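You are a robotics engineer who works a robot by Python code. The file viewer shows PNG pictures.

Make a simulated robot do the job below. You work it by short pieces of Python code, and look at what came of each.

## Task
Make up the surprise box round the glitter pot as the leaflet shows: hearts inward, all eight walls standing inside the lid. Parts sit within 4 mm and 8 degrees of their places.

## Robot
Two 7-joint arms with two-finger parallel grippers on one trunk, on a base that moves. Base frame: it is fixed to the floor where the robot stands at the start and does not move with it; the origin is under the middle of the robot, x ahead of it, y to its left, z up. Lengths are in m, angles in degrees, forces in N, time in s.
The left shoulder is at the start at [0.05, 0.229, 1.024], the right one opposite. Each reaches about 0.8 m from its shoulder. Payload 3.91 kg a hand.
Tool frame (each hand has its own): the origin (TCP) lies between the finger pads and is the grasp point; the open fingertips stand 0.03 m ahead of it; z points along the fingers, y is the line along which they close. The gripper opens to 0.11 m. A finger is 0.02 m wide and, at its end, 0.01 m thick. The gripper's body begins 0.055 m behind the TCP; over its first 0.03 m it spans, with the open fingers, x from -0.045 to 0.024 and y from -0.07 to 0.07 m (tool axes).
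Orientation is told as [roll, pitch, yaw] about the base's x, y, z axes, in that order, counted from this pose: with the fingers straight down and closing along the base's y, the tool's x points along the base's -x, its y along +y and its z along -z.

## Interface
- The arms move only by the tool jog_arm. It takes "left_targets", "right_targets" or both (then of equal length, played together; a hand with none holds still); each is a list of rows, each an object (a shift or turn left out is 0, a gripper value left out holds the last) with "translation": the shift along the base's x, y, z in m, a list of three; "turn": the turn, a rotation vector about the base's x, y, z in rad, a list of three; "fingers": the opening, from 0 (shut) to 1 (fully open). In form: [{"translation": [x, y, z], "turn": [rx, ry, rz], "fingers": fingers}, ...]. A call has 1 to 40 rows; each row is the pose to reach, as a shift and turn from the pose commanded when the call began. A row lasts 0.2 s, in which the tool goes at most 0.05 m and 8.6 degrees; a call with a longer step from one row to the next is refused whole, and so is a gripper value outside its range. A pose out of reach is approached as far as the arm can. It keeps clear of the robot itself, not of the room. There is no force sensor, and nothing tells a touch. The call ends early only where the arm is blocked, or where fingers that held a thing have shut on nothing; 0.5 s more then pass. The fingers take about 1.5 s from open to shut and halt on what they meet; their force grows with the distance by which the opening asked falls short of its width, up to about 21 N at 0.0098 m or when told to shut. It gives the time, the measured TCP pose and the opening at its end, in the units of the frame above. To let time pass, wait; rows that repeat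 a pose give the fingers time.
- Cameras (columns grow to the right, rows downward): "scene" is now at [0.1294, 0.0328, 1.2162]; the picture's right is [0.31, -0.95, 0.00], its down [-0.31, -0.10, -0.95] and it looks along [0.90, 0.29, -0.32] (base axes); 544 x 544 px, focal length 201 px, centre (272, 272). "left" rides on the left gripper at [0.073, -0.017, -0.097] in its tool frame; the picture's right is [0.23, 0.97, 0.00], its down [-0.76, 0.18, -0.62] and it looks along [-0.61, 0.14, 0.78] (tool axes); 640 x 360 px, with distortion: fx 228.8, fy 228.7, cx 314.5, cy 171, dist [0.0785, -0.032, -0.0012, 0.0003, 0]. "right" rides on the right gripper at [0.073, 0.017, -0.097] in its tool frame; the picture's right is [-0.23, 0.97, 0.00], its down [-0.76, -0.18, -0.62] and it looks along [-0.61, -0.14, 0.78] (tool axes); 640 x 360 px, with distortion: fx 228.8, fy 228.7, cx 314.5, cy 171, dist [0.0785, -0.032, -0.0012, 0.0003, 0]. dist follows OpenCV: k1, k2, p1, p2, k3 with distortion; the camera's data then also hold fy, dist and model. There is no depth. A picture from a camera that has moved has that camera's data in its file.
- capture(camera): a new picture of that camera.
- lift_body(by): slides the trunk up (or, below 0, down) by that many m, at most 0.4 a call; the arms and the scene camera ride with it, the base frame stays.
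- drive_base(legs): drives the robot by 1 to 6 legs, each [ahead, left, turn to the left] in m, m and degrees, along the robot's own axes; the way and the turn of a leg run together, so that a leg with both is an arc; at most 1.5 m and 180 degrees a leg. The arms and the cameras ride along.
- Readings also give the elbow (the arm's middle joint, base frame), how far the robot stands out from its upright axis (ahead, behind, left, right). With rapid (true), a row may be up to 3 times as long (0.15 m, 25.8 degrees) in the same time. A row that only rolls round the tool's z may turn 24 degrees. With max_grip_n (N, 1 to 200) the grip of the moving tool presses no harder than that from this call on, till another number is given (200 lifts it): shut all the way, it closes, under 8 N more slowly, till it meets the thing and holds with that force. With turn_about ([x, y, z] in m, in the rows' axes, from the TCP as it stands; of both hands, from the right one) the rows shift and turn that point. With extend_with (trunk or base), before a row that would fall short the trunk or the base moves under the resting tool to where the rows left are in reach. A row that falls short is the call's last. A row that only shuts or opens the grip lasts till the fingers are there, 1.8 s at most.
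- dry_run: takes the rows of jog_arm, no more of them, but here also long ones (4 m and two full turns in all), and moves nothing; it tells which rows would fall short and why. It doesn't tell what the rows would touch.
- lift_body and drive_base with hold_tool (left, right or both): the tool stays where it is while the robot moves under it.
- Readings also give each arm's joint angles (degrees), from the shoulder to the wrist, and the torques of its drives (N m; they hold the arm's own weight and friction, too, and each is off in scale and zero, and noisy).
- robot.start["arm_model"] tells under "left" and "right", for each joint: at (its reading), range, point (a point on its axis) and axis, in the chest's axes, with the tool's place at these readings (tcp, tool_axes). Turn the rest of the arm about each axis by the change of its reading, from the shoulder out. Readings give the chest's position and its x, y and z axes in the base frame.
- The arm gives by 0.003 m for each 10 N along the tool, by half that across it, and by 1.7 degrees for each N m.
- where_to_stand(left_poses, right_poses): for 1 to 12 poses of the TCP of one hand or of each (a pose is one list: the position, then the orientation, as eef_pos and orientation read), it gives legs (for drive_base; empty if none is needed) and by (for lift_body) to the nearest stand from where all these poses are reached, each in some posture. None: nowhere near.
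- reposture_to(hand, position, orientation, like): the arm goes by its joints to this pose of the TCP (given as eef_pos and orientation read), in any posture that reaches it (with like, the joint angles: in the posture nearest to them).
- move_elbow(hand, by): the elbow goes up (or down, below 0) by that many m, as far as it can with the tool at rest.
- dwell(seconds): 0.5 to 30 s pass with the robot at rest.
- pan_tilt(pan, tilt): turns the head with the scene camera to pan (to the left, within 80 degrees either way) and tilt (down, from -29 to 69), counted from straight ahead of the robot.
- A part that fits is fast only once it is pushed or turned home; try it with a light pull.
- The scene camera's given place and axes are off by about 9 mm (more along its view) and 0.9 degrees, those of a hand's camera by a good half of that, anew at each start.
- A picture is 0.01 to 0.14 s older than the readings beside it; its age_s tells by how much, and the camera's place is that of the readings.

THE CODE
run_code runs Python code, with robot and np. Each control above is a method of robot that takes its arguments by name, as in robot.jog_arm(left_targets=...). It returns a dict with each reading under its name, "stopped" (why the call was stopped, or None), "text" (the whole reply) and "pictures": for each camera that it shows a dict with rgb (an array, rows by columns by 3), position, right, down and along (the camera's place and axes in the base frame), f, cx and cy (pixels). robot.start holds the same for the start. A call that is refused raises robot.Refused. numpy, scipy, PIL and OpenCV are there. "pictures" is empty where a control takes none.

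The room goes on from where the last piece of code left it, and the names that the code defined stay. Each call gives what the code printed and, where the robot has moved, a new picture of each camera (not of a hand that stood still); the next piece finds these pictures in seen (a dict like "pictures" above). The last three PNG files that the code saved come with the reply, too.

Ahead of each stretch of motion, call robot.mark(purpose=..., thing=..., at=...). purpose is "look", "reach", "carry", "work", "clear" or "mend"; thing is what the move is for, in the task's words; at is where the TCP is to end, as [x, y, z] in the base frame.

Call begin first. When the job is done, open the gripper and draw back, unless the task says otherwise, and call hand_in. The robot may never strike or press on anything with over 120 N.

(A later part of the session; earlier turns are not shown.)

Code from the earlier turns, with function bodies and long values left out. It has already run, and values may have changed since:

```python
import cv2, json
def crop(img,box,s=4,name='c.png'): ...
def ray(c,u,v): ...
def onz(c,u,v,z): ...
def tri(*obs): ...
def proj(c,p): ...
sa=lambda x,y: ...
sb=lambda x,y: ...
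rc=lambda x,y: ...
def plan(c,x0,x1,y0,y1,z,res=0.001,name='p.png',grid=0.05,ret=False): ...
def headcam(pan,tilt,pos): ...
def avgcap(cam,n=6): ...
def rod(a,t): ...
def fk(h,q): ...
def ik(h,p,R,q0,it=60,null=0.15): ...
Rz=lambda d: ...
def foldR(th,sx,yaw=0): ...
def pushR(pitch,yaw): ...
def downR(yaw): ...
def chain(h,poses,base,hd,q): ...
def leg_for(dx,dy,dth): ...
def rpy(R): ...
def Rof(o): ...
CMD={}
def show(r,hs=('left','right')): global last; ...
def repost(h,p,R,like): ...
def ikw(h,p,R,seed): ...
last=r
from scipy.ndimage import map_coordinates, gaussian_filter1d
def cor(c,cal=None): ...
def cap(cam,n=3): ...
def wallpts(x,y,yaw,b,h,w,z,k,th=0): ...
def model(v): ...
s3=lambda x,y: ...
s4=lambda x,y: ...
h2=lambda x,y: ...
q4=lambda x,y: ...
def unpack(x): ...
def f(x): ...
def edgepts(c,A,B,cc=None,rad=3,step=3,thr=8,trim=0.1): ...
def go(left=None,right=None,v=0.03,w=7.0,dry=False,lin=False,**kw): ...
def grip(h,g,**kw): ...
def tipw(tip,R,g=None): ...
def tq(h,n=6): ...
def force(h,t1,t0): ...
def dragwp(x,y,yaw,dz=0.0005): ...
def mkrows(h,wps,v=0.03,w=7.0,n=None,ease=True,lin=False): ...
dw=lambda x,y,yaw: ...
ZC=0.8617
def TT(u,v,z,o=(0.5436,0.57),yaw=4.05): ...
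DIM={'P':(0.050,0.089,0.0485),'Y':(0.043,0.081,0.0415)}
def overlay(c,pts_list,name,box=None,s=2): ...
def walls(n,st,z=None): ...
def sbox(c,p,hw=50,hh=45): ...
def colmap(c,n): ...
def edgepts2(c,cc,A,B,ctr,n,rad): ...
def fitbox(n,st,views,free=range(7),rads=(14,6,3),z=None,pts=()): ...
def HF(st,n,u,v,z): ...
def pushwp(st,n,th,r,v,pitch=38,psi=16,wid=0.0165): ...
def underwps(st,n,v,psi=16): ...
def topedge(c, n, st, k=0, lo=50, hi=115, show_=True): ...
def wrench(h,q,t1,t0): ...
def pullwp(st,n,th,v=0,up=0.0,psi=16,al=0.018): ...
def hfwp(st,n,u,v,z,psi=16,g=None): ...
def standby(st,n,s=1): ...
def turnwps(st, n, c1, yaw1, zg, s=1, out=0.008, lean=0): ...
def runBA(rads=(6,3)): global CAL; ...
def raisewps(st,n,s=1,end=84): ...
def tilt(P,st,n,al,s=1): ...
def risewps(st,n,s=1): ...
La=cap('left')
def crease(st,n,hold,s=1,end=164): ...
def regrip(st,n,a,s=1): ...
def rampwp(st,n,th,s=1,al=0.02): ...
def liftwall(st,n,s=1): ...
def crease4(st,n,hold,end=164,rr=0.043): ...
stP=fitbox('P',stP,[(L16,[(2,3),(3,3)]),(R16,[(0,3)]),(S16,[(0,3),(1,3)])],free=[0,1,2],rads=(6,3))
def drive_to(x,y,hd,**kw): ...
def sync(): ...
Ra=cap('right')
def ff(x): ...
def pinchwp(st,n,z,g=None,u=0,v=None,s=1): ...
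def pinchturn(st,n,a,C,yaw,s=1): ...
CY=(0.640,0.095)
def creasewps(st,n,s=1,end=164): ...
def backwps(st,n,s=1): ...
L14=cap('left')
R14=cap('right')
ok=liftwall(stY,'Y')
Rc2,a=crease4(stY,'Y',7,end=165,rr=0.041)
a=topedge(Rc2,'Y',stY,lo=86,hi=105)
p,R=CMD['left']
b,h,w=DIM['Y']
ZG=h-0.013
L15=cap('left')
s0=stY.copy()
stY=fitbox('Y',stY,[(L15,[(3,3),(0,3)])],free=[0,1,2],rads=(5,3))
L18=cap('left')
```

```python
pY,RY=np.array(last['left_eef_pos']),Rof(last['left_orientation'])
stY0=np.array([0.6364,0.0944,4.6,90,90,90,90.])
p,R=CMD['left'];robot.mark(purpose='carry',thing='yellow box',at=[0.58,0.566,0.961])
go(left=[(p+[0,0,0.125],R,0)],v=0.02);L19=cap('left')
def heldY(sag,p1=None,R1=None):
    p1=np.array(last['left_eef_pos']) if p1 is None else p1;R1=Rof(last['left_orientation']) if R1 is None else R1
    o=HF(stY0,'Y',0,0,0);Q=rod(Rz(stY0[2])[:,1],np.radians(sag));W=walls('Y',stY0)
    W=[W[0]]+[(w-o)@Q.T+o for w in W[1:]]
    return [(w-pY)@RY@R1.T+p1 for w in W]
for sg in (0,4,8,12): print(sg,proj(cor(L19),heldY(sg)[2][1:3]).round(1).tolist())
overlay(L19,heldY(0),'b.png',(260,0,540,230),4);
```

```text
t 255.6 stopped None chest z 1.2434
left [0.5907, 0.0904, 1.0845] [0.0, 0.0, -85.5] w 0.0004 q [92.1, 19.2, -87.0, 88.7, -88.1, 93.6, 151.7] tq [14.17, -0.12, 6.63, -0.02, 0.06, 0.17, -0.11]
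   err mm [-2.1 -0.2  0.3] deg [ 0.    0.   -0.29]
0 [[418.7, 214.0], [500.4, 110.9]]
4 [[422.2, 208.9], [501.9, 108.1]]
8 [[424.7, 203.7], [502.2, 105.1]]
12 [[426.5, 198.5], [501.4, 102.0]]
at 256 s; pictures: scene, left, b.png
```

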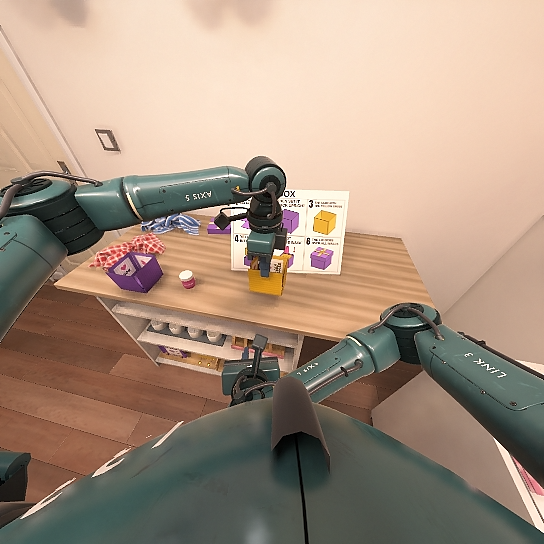

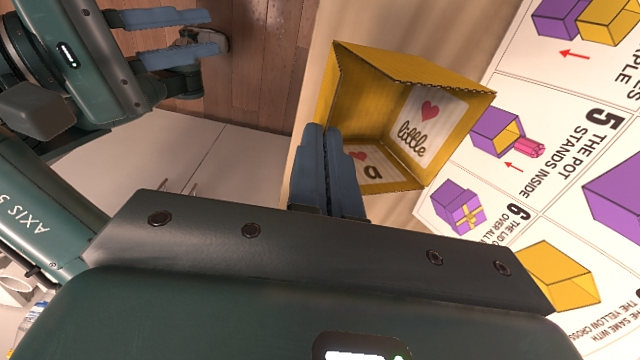

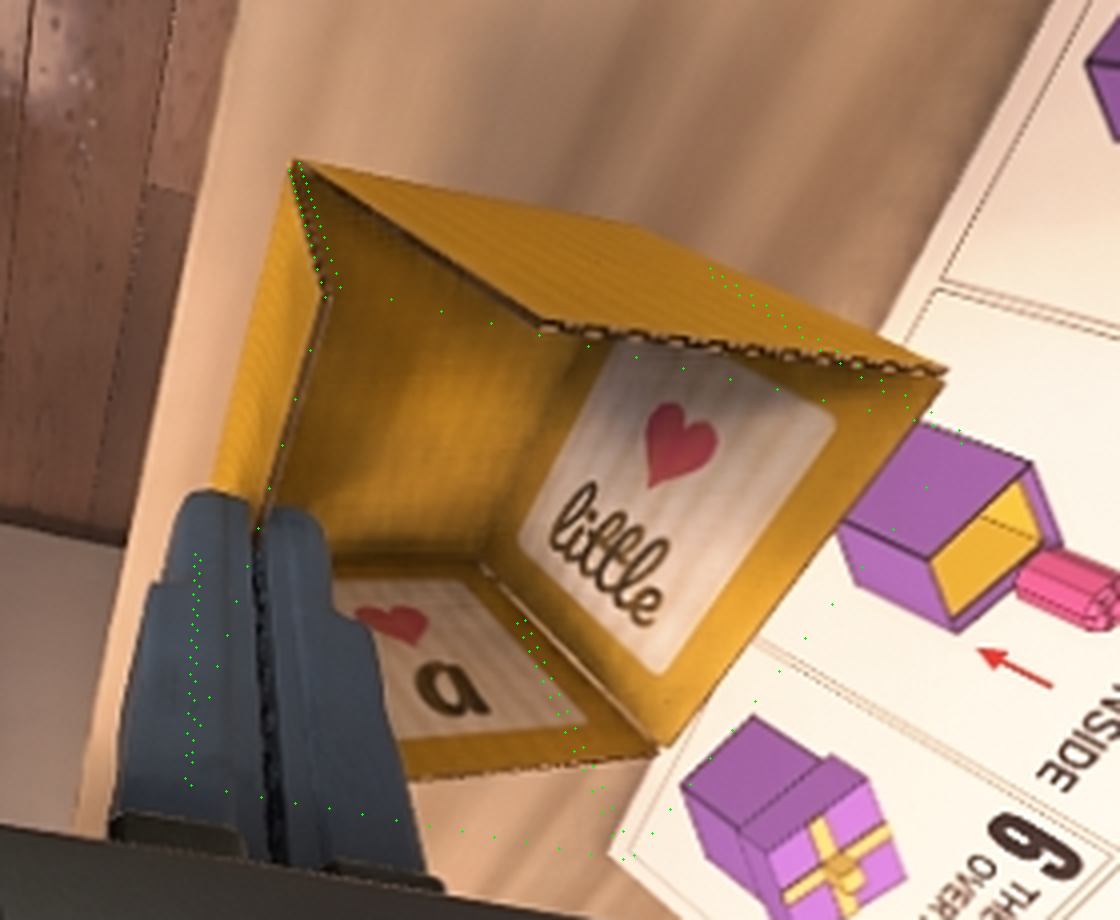

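```python
def sagfit(c,lo=-4,hi=34):
    cc=cor(c);g=cv2.GaussianBlur(np.asarray(c['rgb'],np.float32),(0,0),1.0);best=[]
    sm=lambda q:np.stack([map_coordinates(g[...,j],[q[:,1]-.5,q[:,0]-.5],order=1,mode='nearest') for j in range(3)],1)
    for a in np.arange(lo,hi,0.25):
        W=heldY(a);sc=[]
        for A,B in ((W[3][2],W[3][3]),(W[3][1],W[3][2]),(W[3][3],W[3][0])):
            p=proj(cc,np.linspace(A,B,30)[3:-2]);d=p[-1]-p[0];d/=np.linalg.norm(d);nn=np.array([-d[1],d[0]])
            sc.append(np.sqrt(np.linalg.norm(sm(p+1.5*nn)-sm(p),axis=1)+np.linalg.norm(sm(p-1.5*nn)-sm(p),axis=1)).mean())
        best.append((sum(sc),a))
    print('sag',max(best));return max(best)[1]
sag=sagfit(L19);print(proj(cor(L19),heldY(sag)[3][2]),'seen',(260+537/4,325/4))
oY=HF(stY0,'Y',0,0,0)
def nestwp(st,u,z,tau,g=None,v=0):
    Q=Rz(st[2])@rod([0,1,0],np.radians(-tau))@Rz(-stY0[2]);return (HF(st,'P',u,v,z)+Q@(pY-oY),Q@RY,g)
stTmp=np.array([0.6247+0.03,0.5701-0.48,4.7])
path=[(0.004,0.125,22),(0.002,0.07,23),(-0.006,0.032,24),(-0.004,0.028,12.5),(-0.001,0.0155,12.5),(0.0063,0.001,0)]
go(left=[nestwp(stTmp,*q) for q in path],dry=True)
robot.mark(purpose='carry',thing='yellow box',at=list(nestwp(stP,*path[-1])[0]))
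go(left=[nestwp(stTmp,*path[0])],v=0.02,w=5)
x,y,hd=last['robot x, y, heading']
r=drive_to(x-0.03,y+0.47,hd)
L20=cap('left');sag=sagfit(L20);overlay(L20,heldY(sag)+walls('P',stP),'a.png',(240,0,540,230),4);
```

```text
sag (np.float32(25.786793), np.float64(23.0))
[[400.2918  81.5664]] seen (394.25, 81.25)
12 every row is in reach
t 257.1 stopped None chest z 1.2434
left [0.5706, 0.0845, 1.0767] [21.9, 0.1, -85.5] w 0.0004 q [92.5, 25.2, -90.8, 111.1, -109.2, 85.0, 168.9] tq [12.86, 0.53, 6.6, -0.09, -0.33, 0.03, -0.06]
   err mm [-0.4  1.5 -1. ] deg [ 0.05  0.1  -0.11]
[0.1059, 0.4191, 12.4]
t 261.8 stopped None chest z 1.2432
left [0.5397, 0.5521, 1.077] [21.7, 0.2, -85.5] w 0.0004 q [92.5, 25.1, -90.7, 111.0, -109.1, 85.1, 168.8] tq [12.78, -0.19, 6.54, 0.05, -0.34, 0.07, -0.07]
   err mm [ 2.   3.7 -0.7] deg [ 0.14  0.31 -0.01]
right [0.4195, 0.551, 0.914] [-0.1, 51.8, -159.1] w 0.0178 q [60.4, 3.2, -112.6, 113.9, 4.4, -101.4, -70.9] tq [9.16, -0.89, 5.38, 3.61, -0.57, -0.32, 0.16]
   err mm [ 2.1  3.  -1.2] deg [-0.01  0.21  0.32]
sag (np.float32(24.96437), np.float64(22.25))
at 262 s; pictures: scene, right, left, a.png
```

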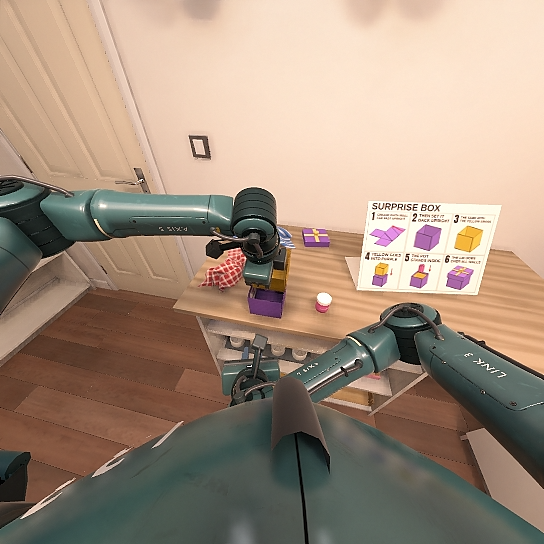

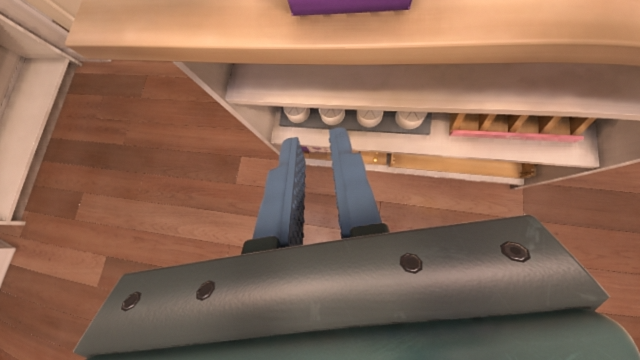

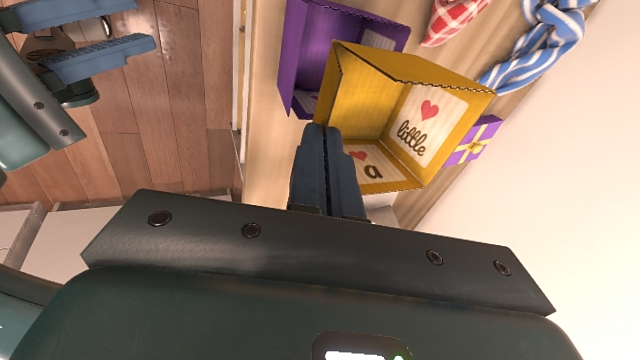

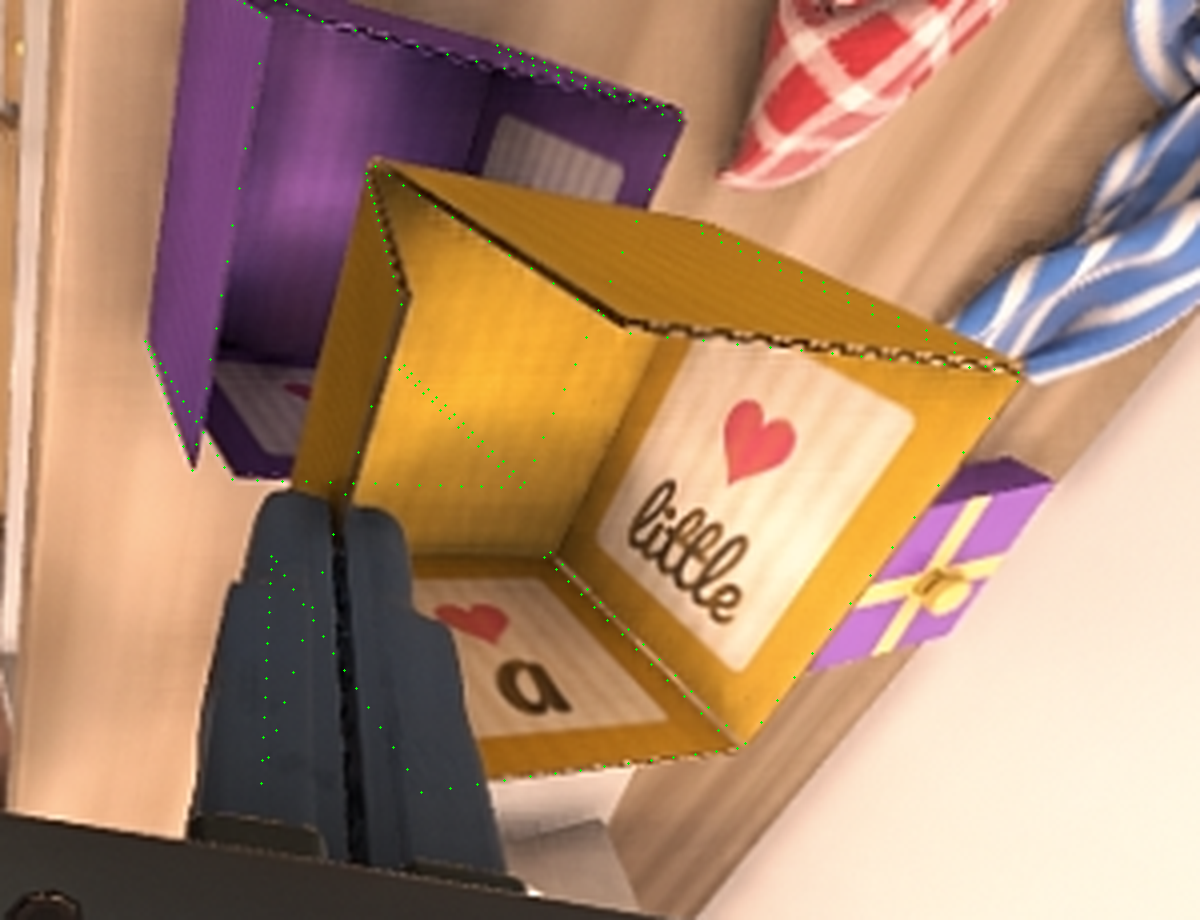

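```python
sync();CMD['left']=(CMD['left'][0]+[0.0004,-0.0012,0.0008],CMD['left'][1]);CMD['right']=(CMD['right'][0]+[0,0,0.0008],CMD['right'][1])
stP=fitbox('P',stP,[(L20,[(0,3),(0,2),(2,1),(1,1),(3,0)]),(cap('right'),[(0,3),(0,0),(0,2)])],free=[0,1,2],rads=(5,3))
POT=np.array([0.655,0.400,ZC]);RP=downR(185)
wR=[tipw([0.47,0.45,ZC+0.10],pushR(52,18),0.3),tipw(POT+[-0.005,0,0.125],RP,0.62)]
wL=[nestwp(stP,0.004,0.10,21.5)]
go(right=wR+[tipw(POT+[0,0,0.045],RP)],left=wL,dry=True)
robot.mark(purpose='carry',thing='yellow box',at=list(nestwp(stP,*path[-1])[0]))
go(right=wR,left=wL,v=0.028)
L21=cap('left');R21=cap('right');sag=21.5
overlay(L21,heldY(sag)+walls('P',stP),'a.png',(240,0,540,230),4);overlay(R21,heldY(sag)+walls('P',stP),'b.png',(0,0,420,230),3);
```

```text
fit [ 0.6244  0.5707  4.8925 83.6    89.8    90.6    90.    ] [(54, 0.26), (22, 1.61)]
16 every row is in reach
t 265.2 stopped None chest z 1.2432
left [0.5405, 0.5656, 1.0529] [21.7, 0.2, -85.5] w 0.0004 q [89.9, 27.1, -92.6, 111.5, -112.3, 82.8, 168.2] tq [12.41, 0.5, 6.68, 0.54, -0.34, 0.03, -0.08]
   err mm [-1.   2.2 -0.1] deg [ 0.18 -0.19 -0.3 ]
right [0.65, 0.4005, 1.0186] [0.0, 0.0, -175.1] w 0.0686 q [78.5, 29.0, -79.1, 82.7, 79.3, -93.9, -119.9] tq [14.83, 0.59, 6.41, 1.83, -0.06, -0.12, 0.23]
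   err mm [0.  0.5 1.9] deg [ 0.   0.  -0.1]
at 265 s; pictures: scene, right, left, a.png, b.png
```

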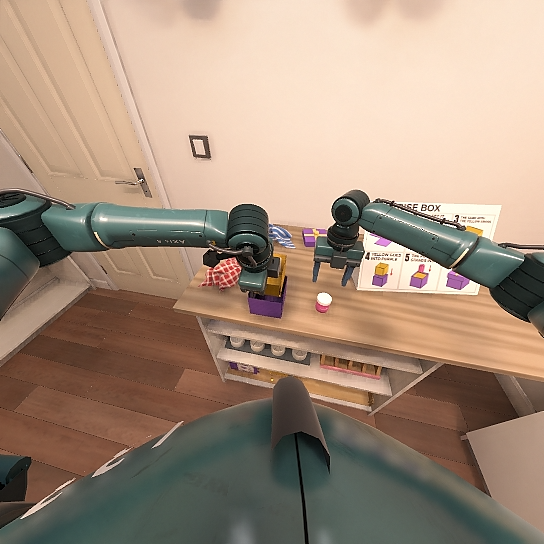

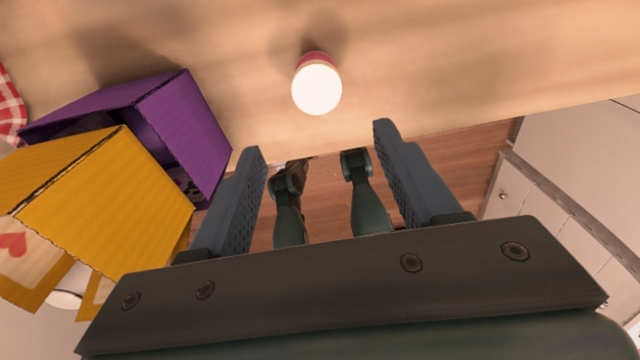

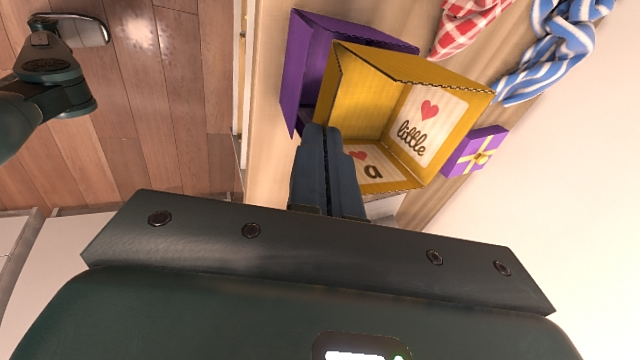

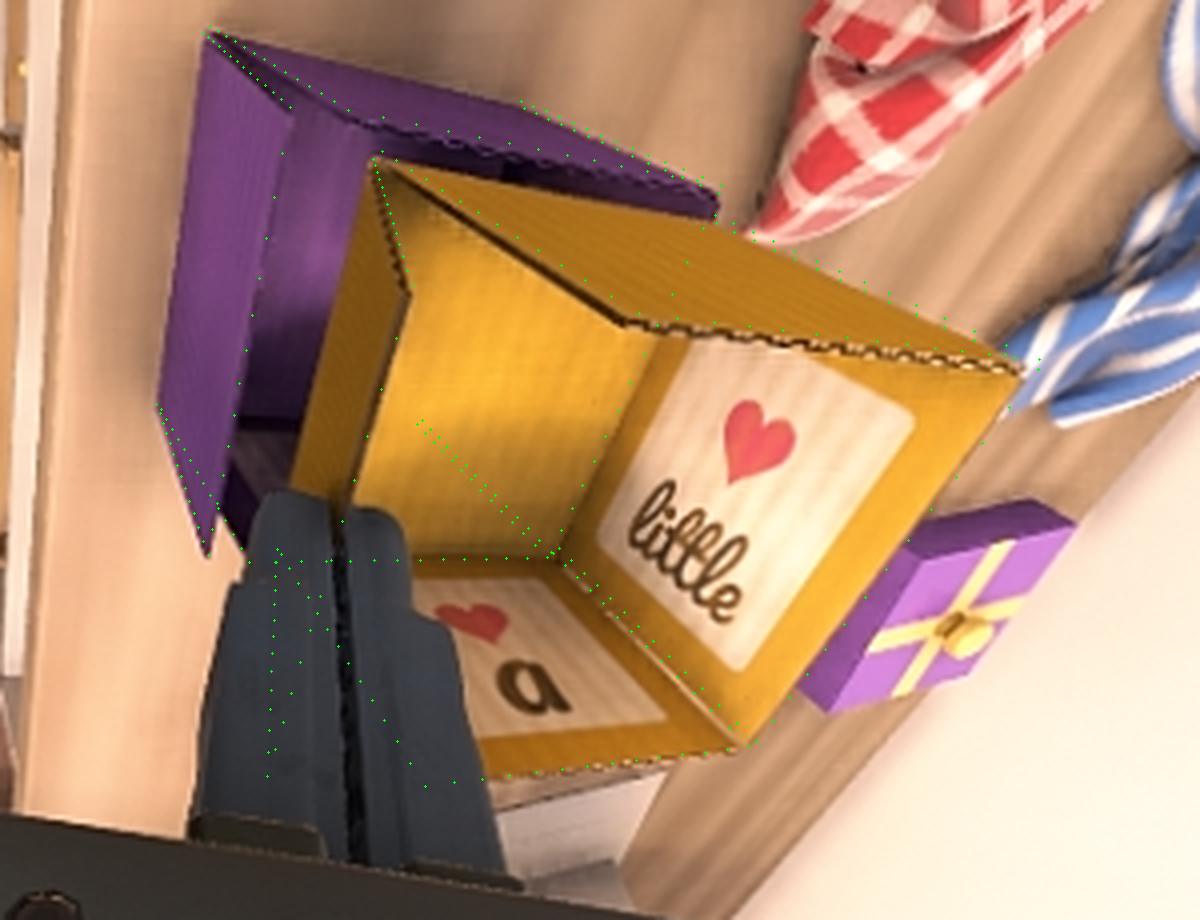

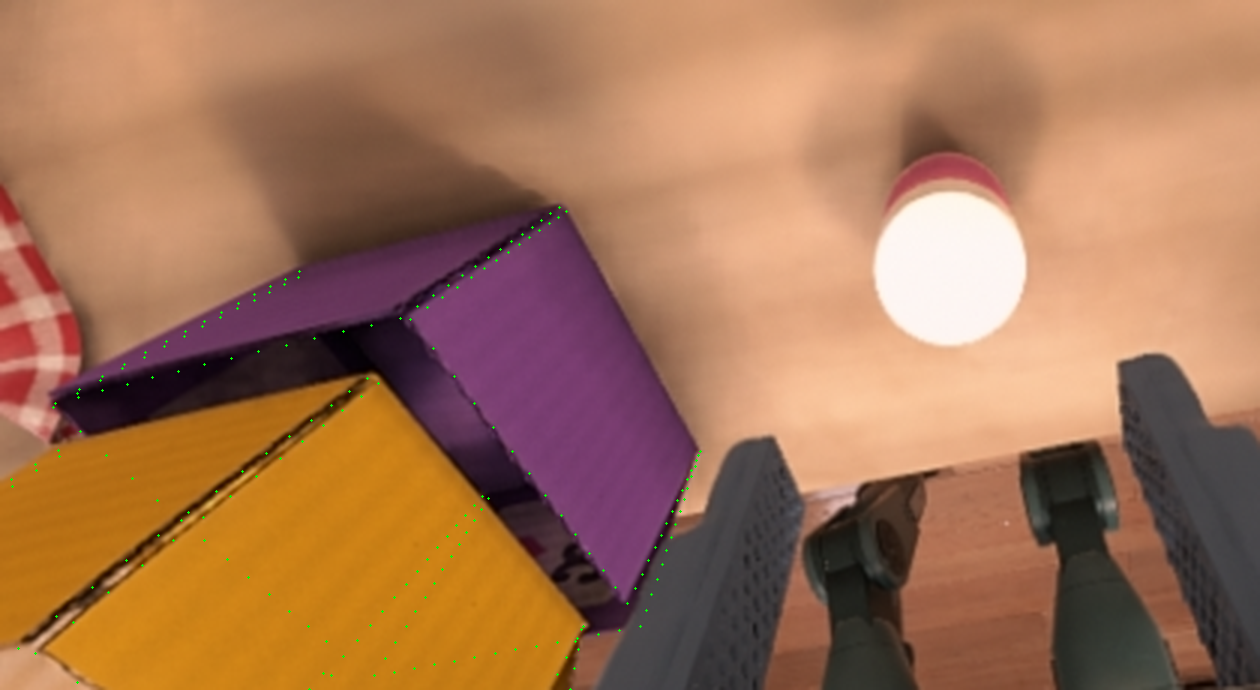

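```python
CMD['left']=(CMD['left'][0]+[-0.0005,0.0016,0],CMD['left'][1])
go(left=[nestwp(stP,*q) for q in ((0.004,0.08,21.5),(0.001,0.06,22),(-0.005,0.033,23))],v=0.011)
def look2(sag,front=None):
    global La,Ra
    La=cap('left');Ra=cap('right');s=stP.copy();s[3]=front or topedge(La,'P',stP,0,58,92)
    overlay(La,heldY(sag)+walls('P',s),'a.png',(240,0,540,230),4);overlay(Ra,heldY(sag)+walls('P',s),'b.png',(0,40,300,270),4)
look2(21.5)
```

```text
t 267.2 stopped None chest z 1.2432
left [0.5323, 0.5628, 0.9832] [22.8, -0.2, -85.4] w 0.0004 q [82.3, 27.0, -97.6, 112.2, -123.3, 78.4, 172.2] tq [12.23, -0.37, 6.32, 1.13, -0.37, 0.02, -0.05]
   err mm [ 2.1  0.4 -1.9] deg [-0.25  0.18 -0.2 ]
top edge angle 64.4 score 75.2
at 267 s; pictures: scene, left, a.png, b.png
```

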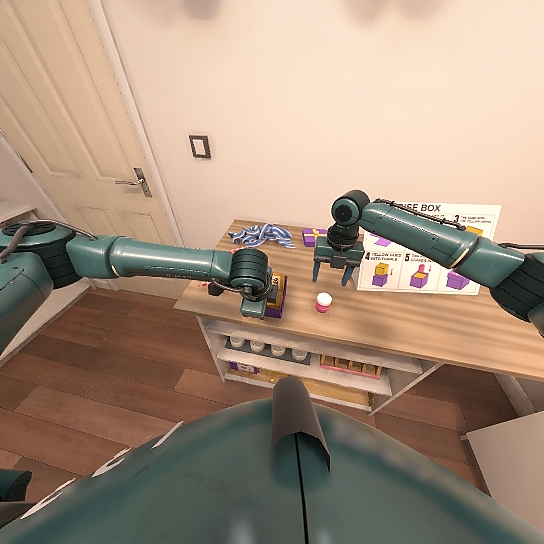

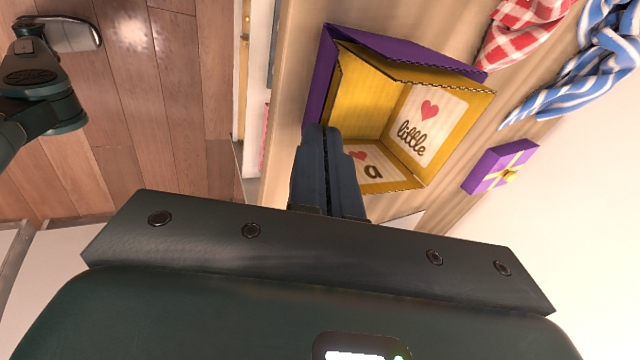

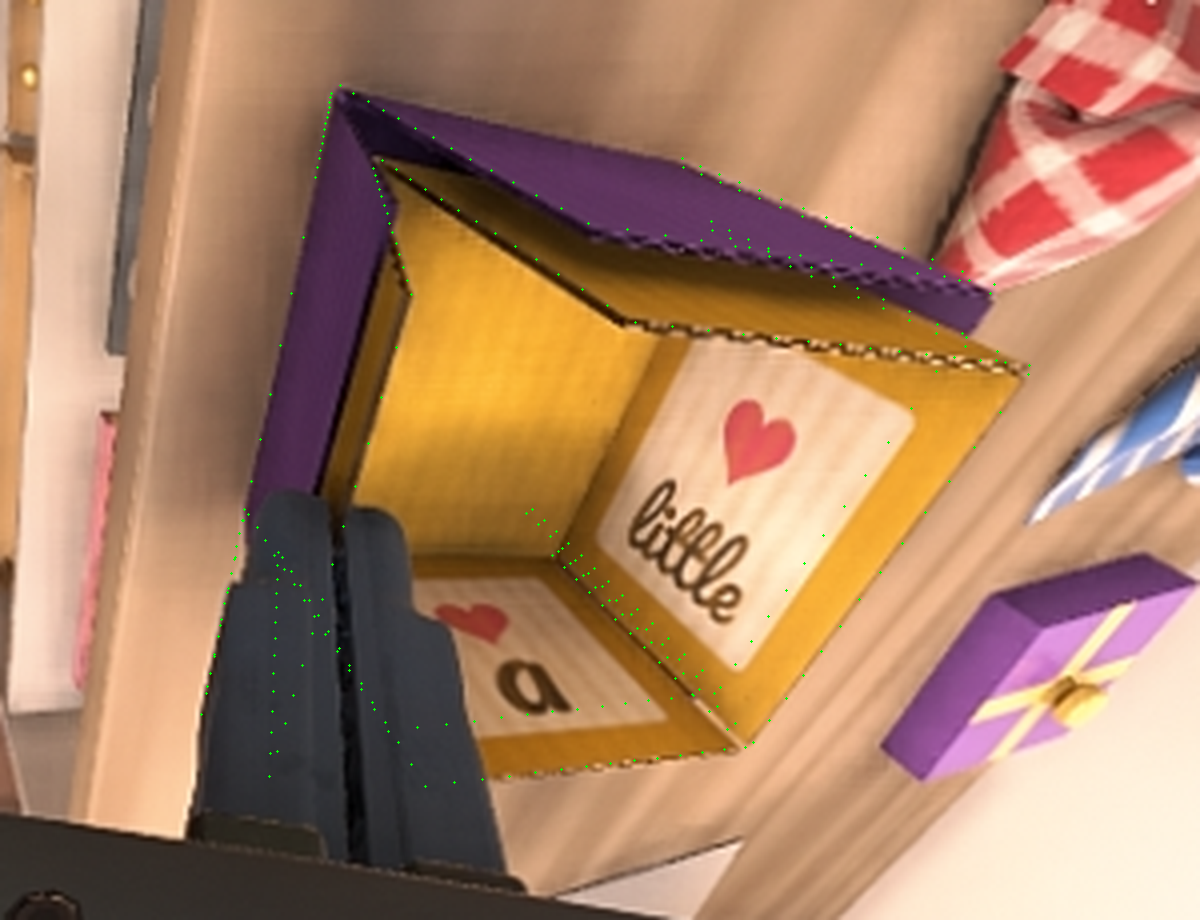

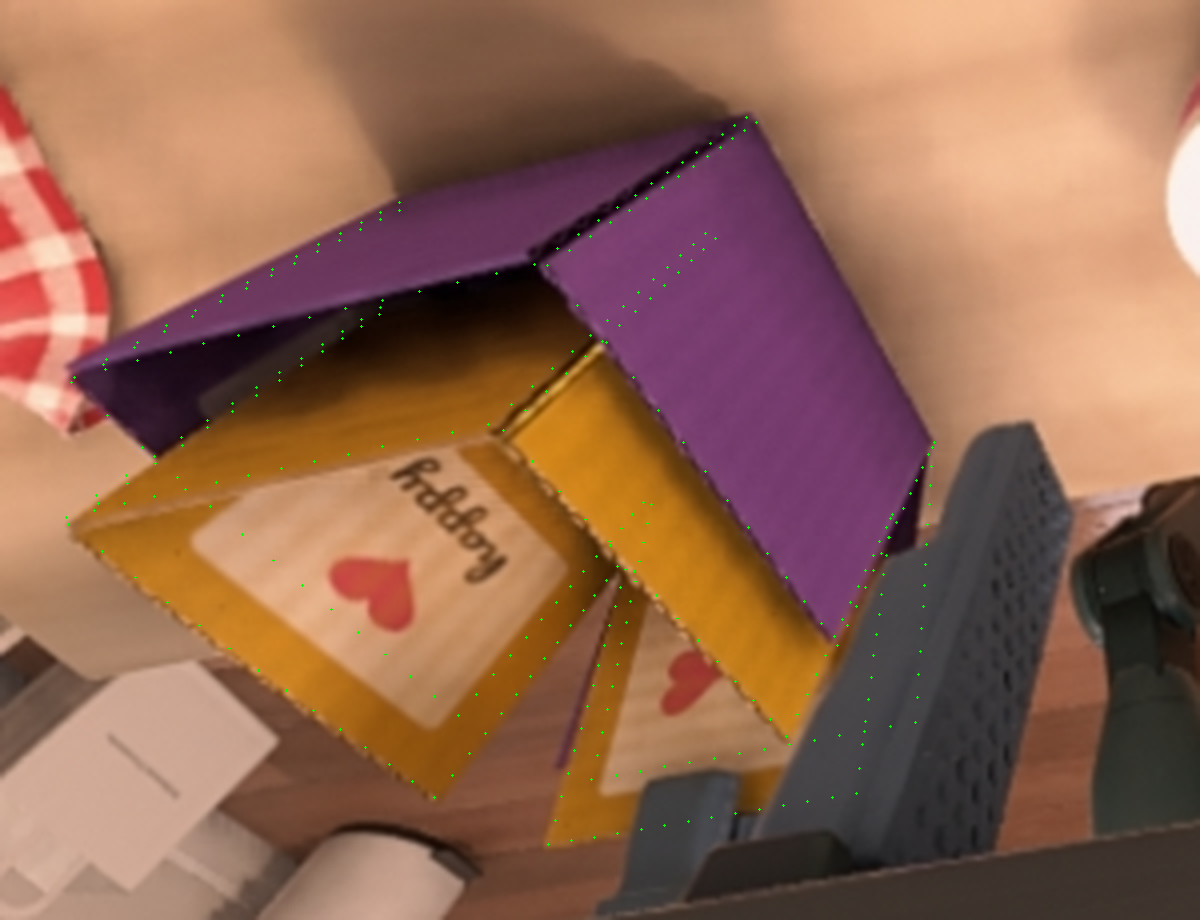

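```python
go(left=[nestwp(stP,-0.005,0.030,12)],v=0.008,w=3)
look2(21.5,72)
for a_ in (70,72,74,76,78): print(a_,((proj(cor(La),wallpts(*stP[:3],*DIM['P'],ZC,0,a_)[1])[0]-[240,0])*4).round())
```

```text
t 268.6 stopped None chest z 1.2432
left [0.5484, 0.5632, 0.9869] [12.1, -0.1, -85.4] w 0.0004 q [82.9, 24.1, -94.3, 101.2, -109.4, 80.1, 161.5] tq [12.68, 0.55, 6.44, 1.22, -0.27, -0.05, -0.04]
   err mm [ 0.3 -0.7 -0.9] deg [-0.11 -0.11 -0.19]
70 [316. 178.]
72 [339. 185.]
74 [362. 191.]
76 [384. 197.]
78 [406. 203.]
at 269 s; pictures: scene, left, a.png, b.png
```

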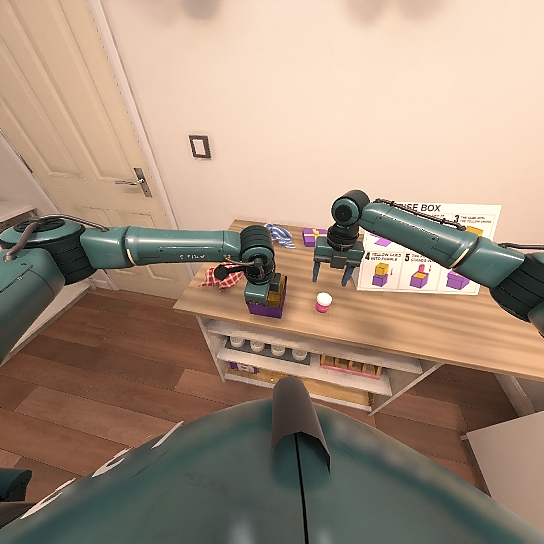

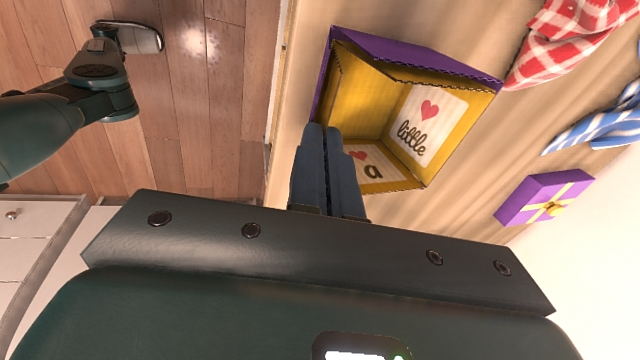

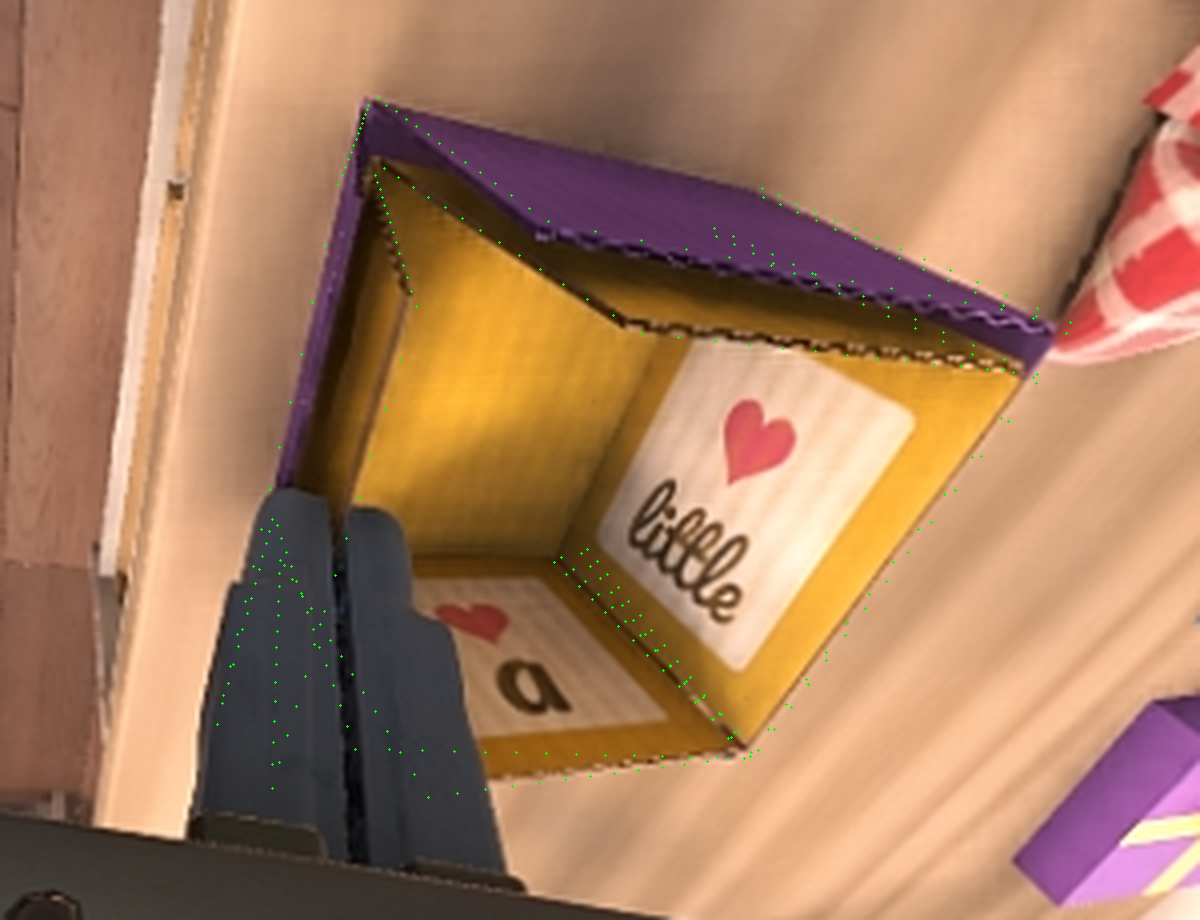

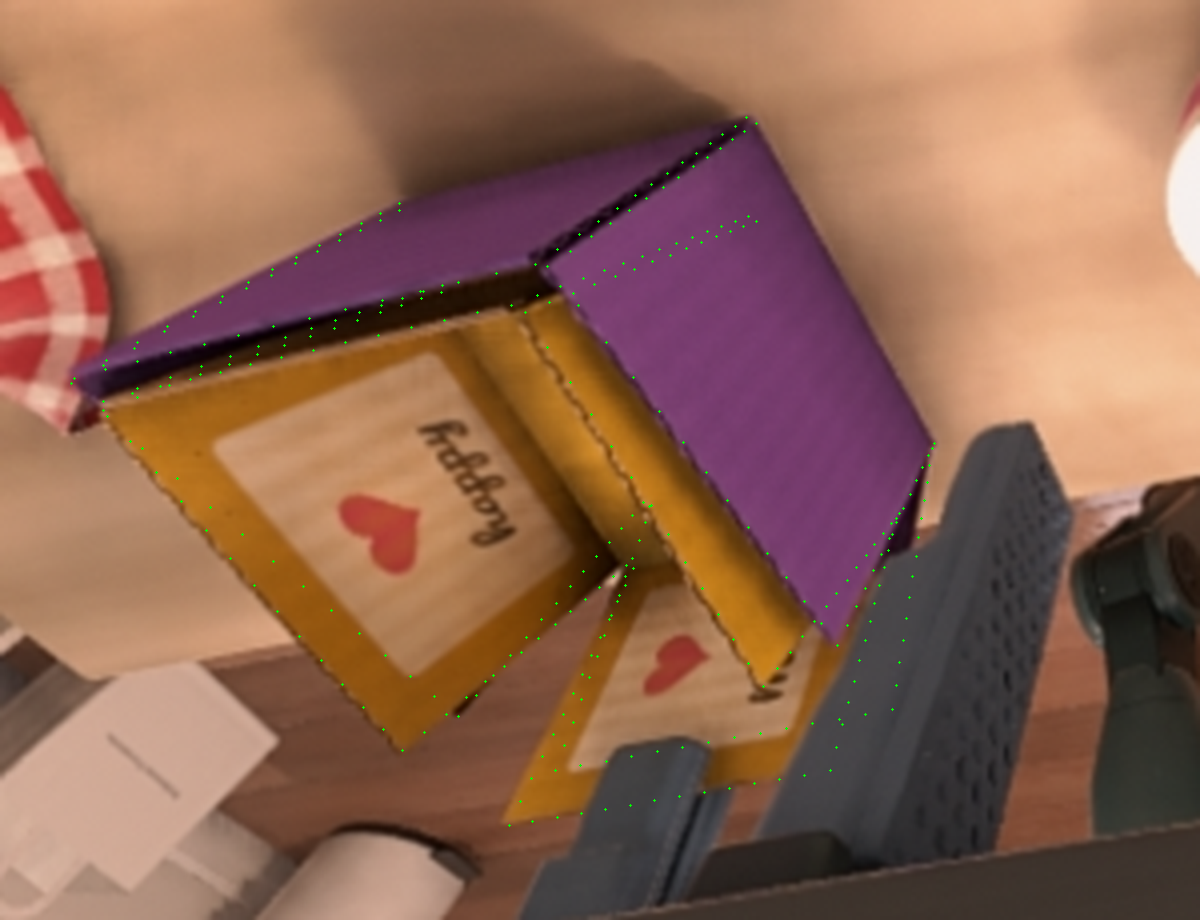

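```python
TL0=tq('left')
go(left=[nestwp(stP,-0.002,0.026,10.5),nestwp(stP,-0.001,0.020,10.3),nestwp(stP,0.0,0.015,9)],v=0.005,w=2.5);print(force('left',tq('left'),TL0))
look2(18.5,74)
```

```text
t 270.1 stopped None chest z 1.2431
left [0.5581, 0.5633, 0.9716] [9.0, -0.3, -85.4] w 0.0004 q [81.4, 22.3, -94.2, 95.7, -107.0, 79.5, 157.5] tq [13.59, 0.41, 6.54, 1.39, -0.22, 0.01, -0.04]
   err mm [ 0.  -1.5 -2.2] deg [-0.31 -0.03 -0.19]
[ 0.5 -0.2 -1.2]
at 270 s; pictures: scene, left, a.png, b.png
```

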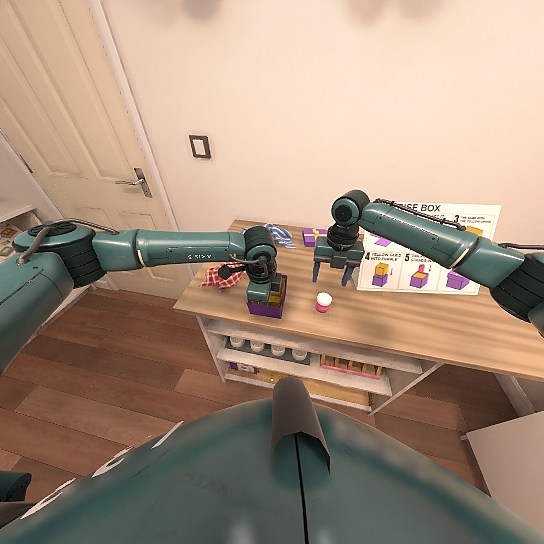

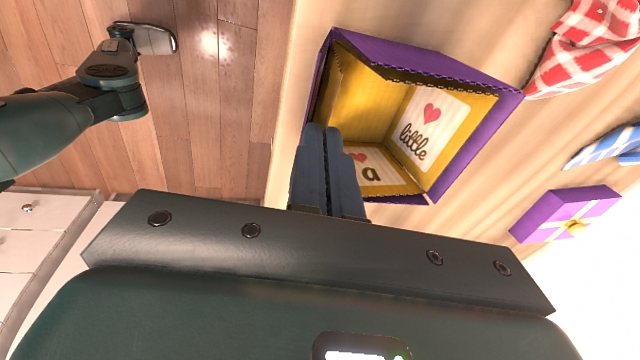

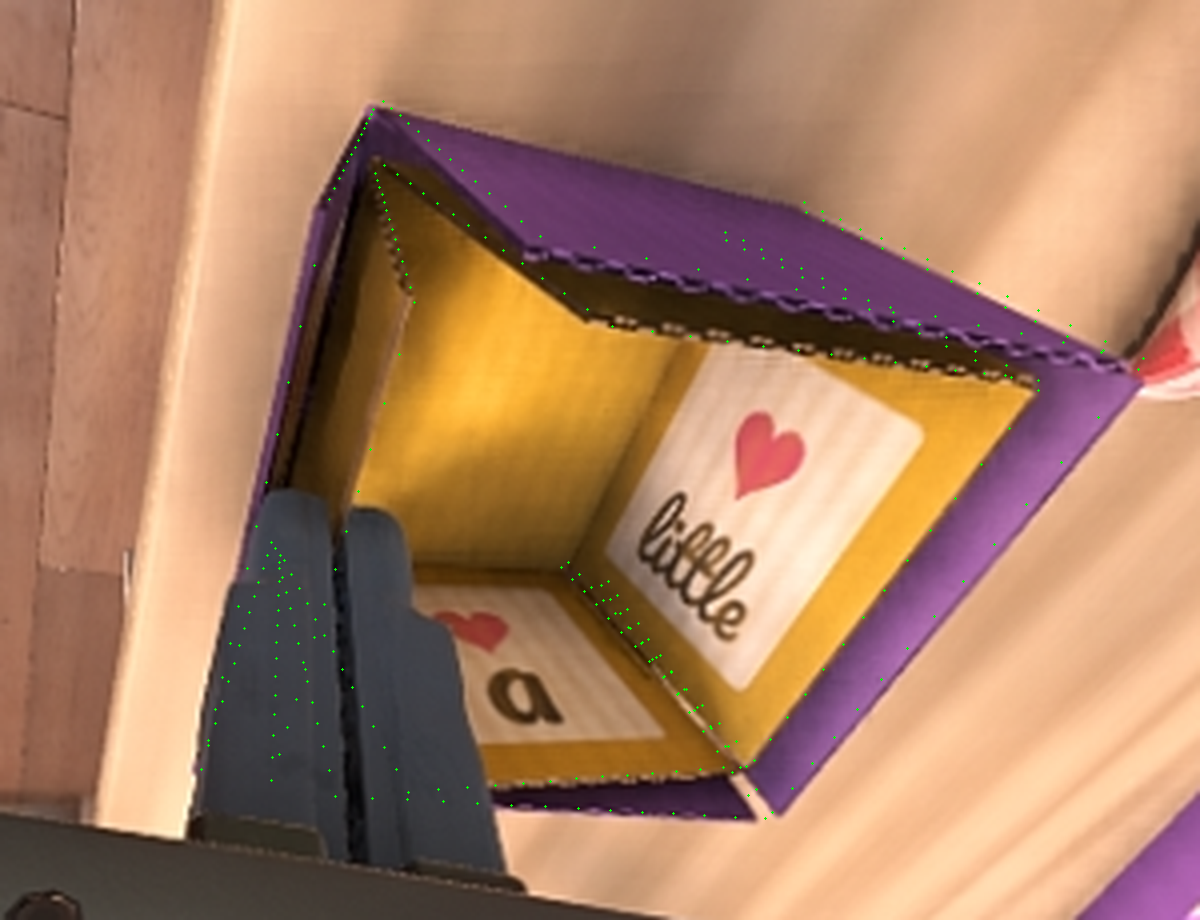

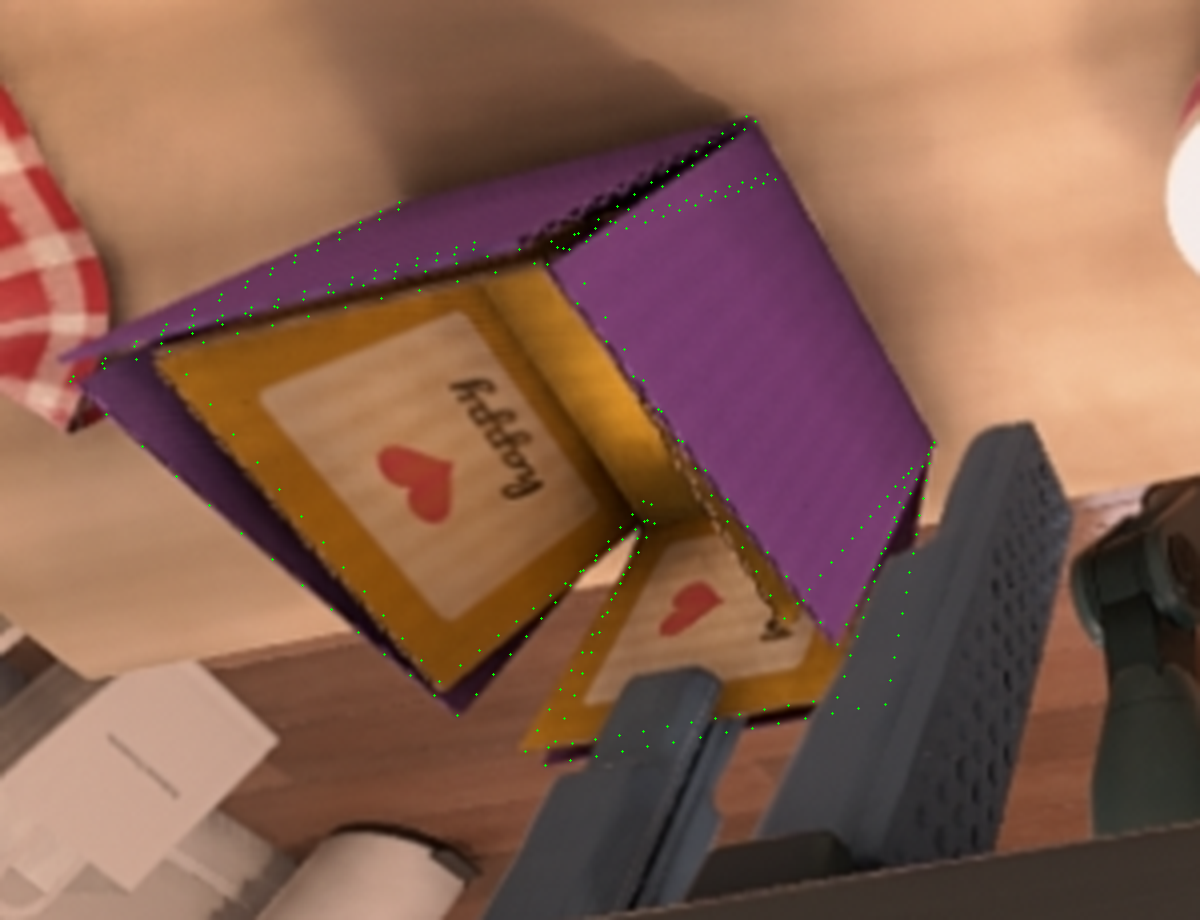

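```python
go(left=[nestwp(stP,0.004,0.008,4,v=0.001),nestwp(stP,0.007,0.0025,0,v=0.001)],v=0.006,w=3);print(force('left',tq('left'),TL0))
La=cap('left');Ra=cap('right')
stP=fitbox('P',stP,[(La,[(3,3)]),(Ra,[(1,3),(2,3)])],free=[0,1,2],rads=(4,2.5));stP[5]=topedge(La,'P',stP,2,82,93);stP[3]=74
look2(0,74)
```

```text
t 271.6 stopped None chest z 1.2432
left [0.581, 0.567, 0.9635] [0.1, -0.2, -85.4] w 0.0004 q [80.3, 17.2, -92.6, 81.2, -98.4, 82.9, 146.8] tq [14.89, -0.5, 6.32, 1.01, 0.11, 0.18, -0.09]
   err mm [ 0.7 -0.7  0.9] deg [-0.19 -0.12 -0.19]
[ 1.8 -0.  -2.3]
fit [ 0.6239  0.5698  4.925  83.6    89.8    90.6    90.    ] [(20, 0.24), (40, 0.24)]
top edge angle 88.6 score 100.9
at 272 s; pictures: scene, left, a.png, b.png
```

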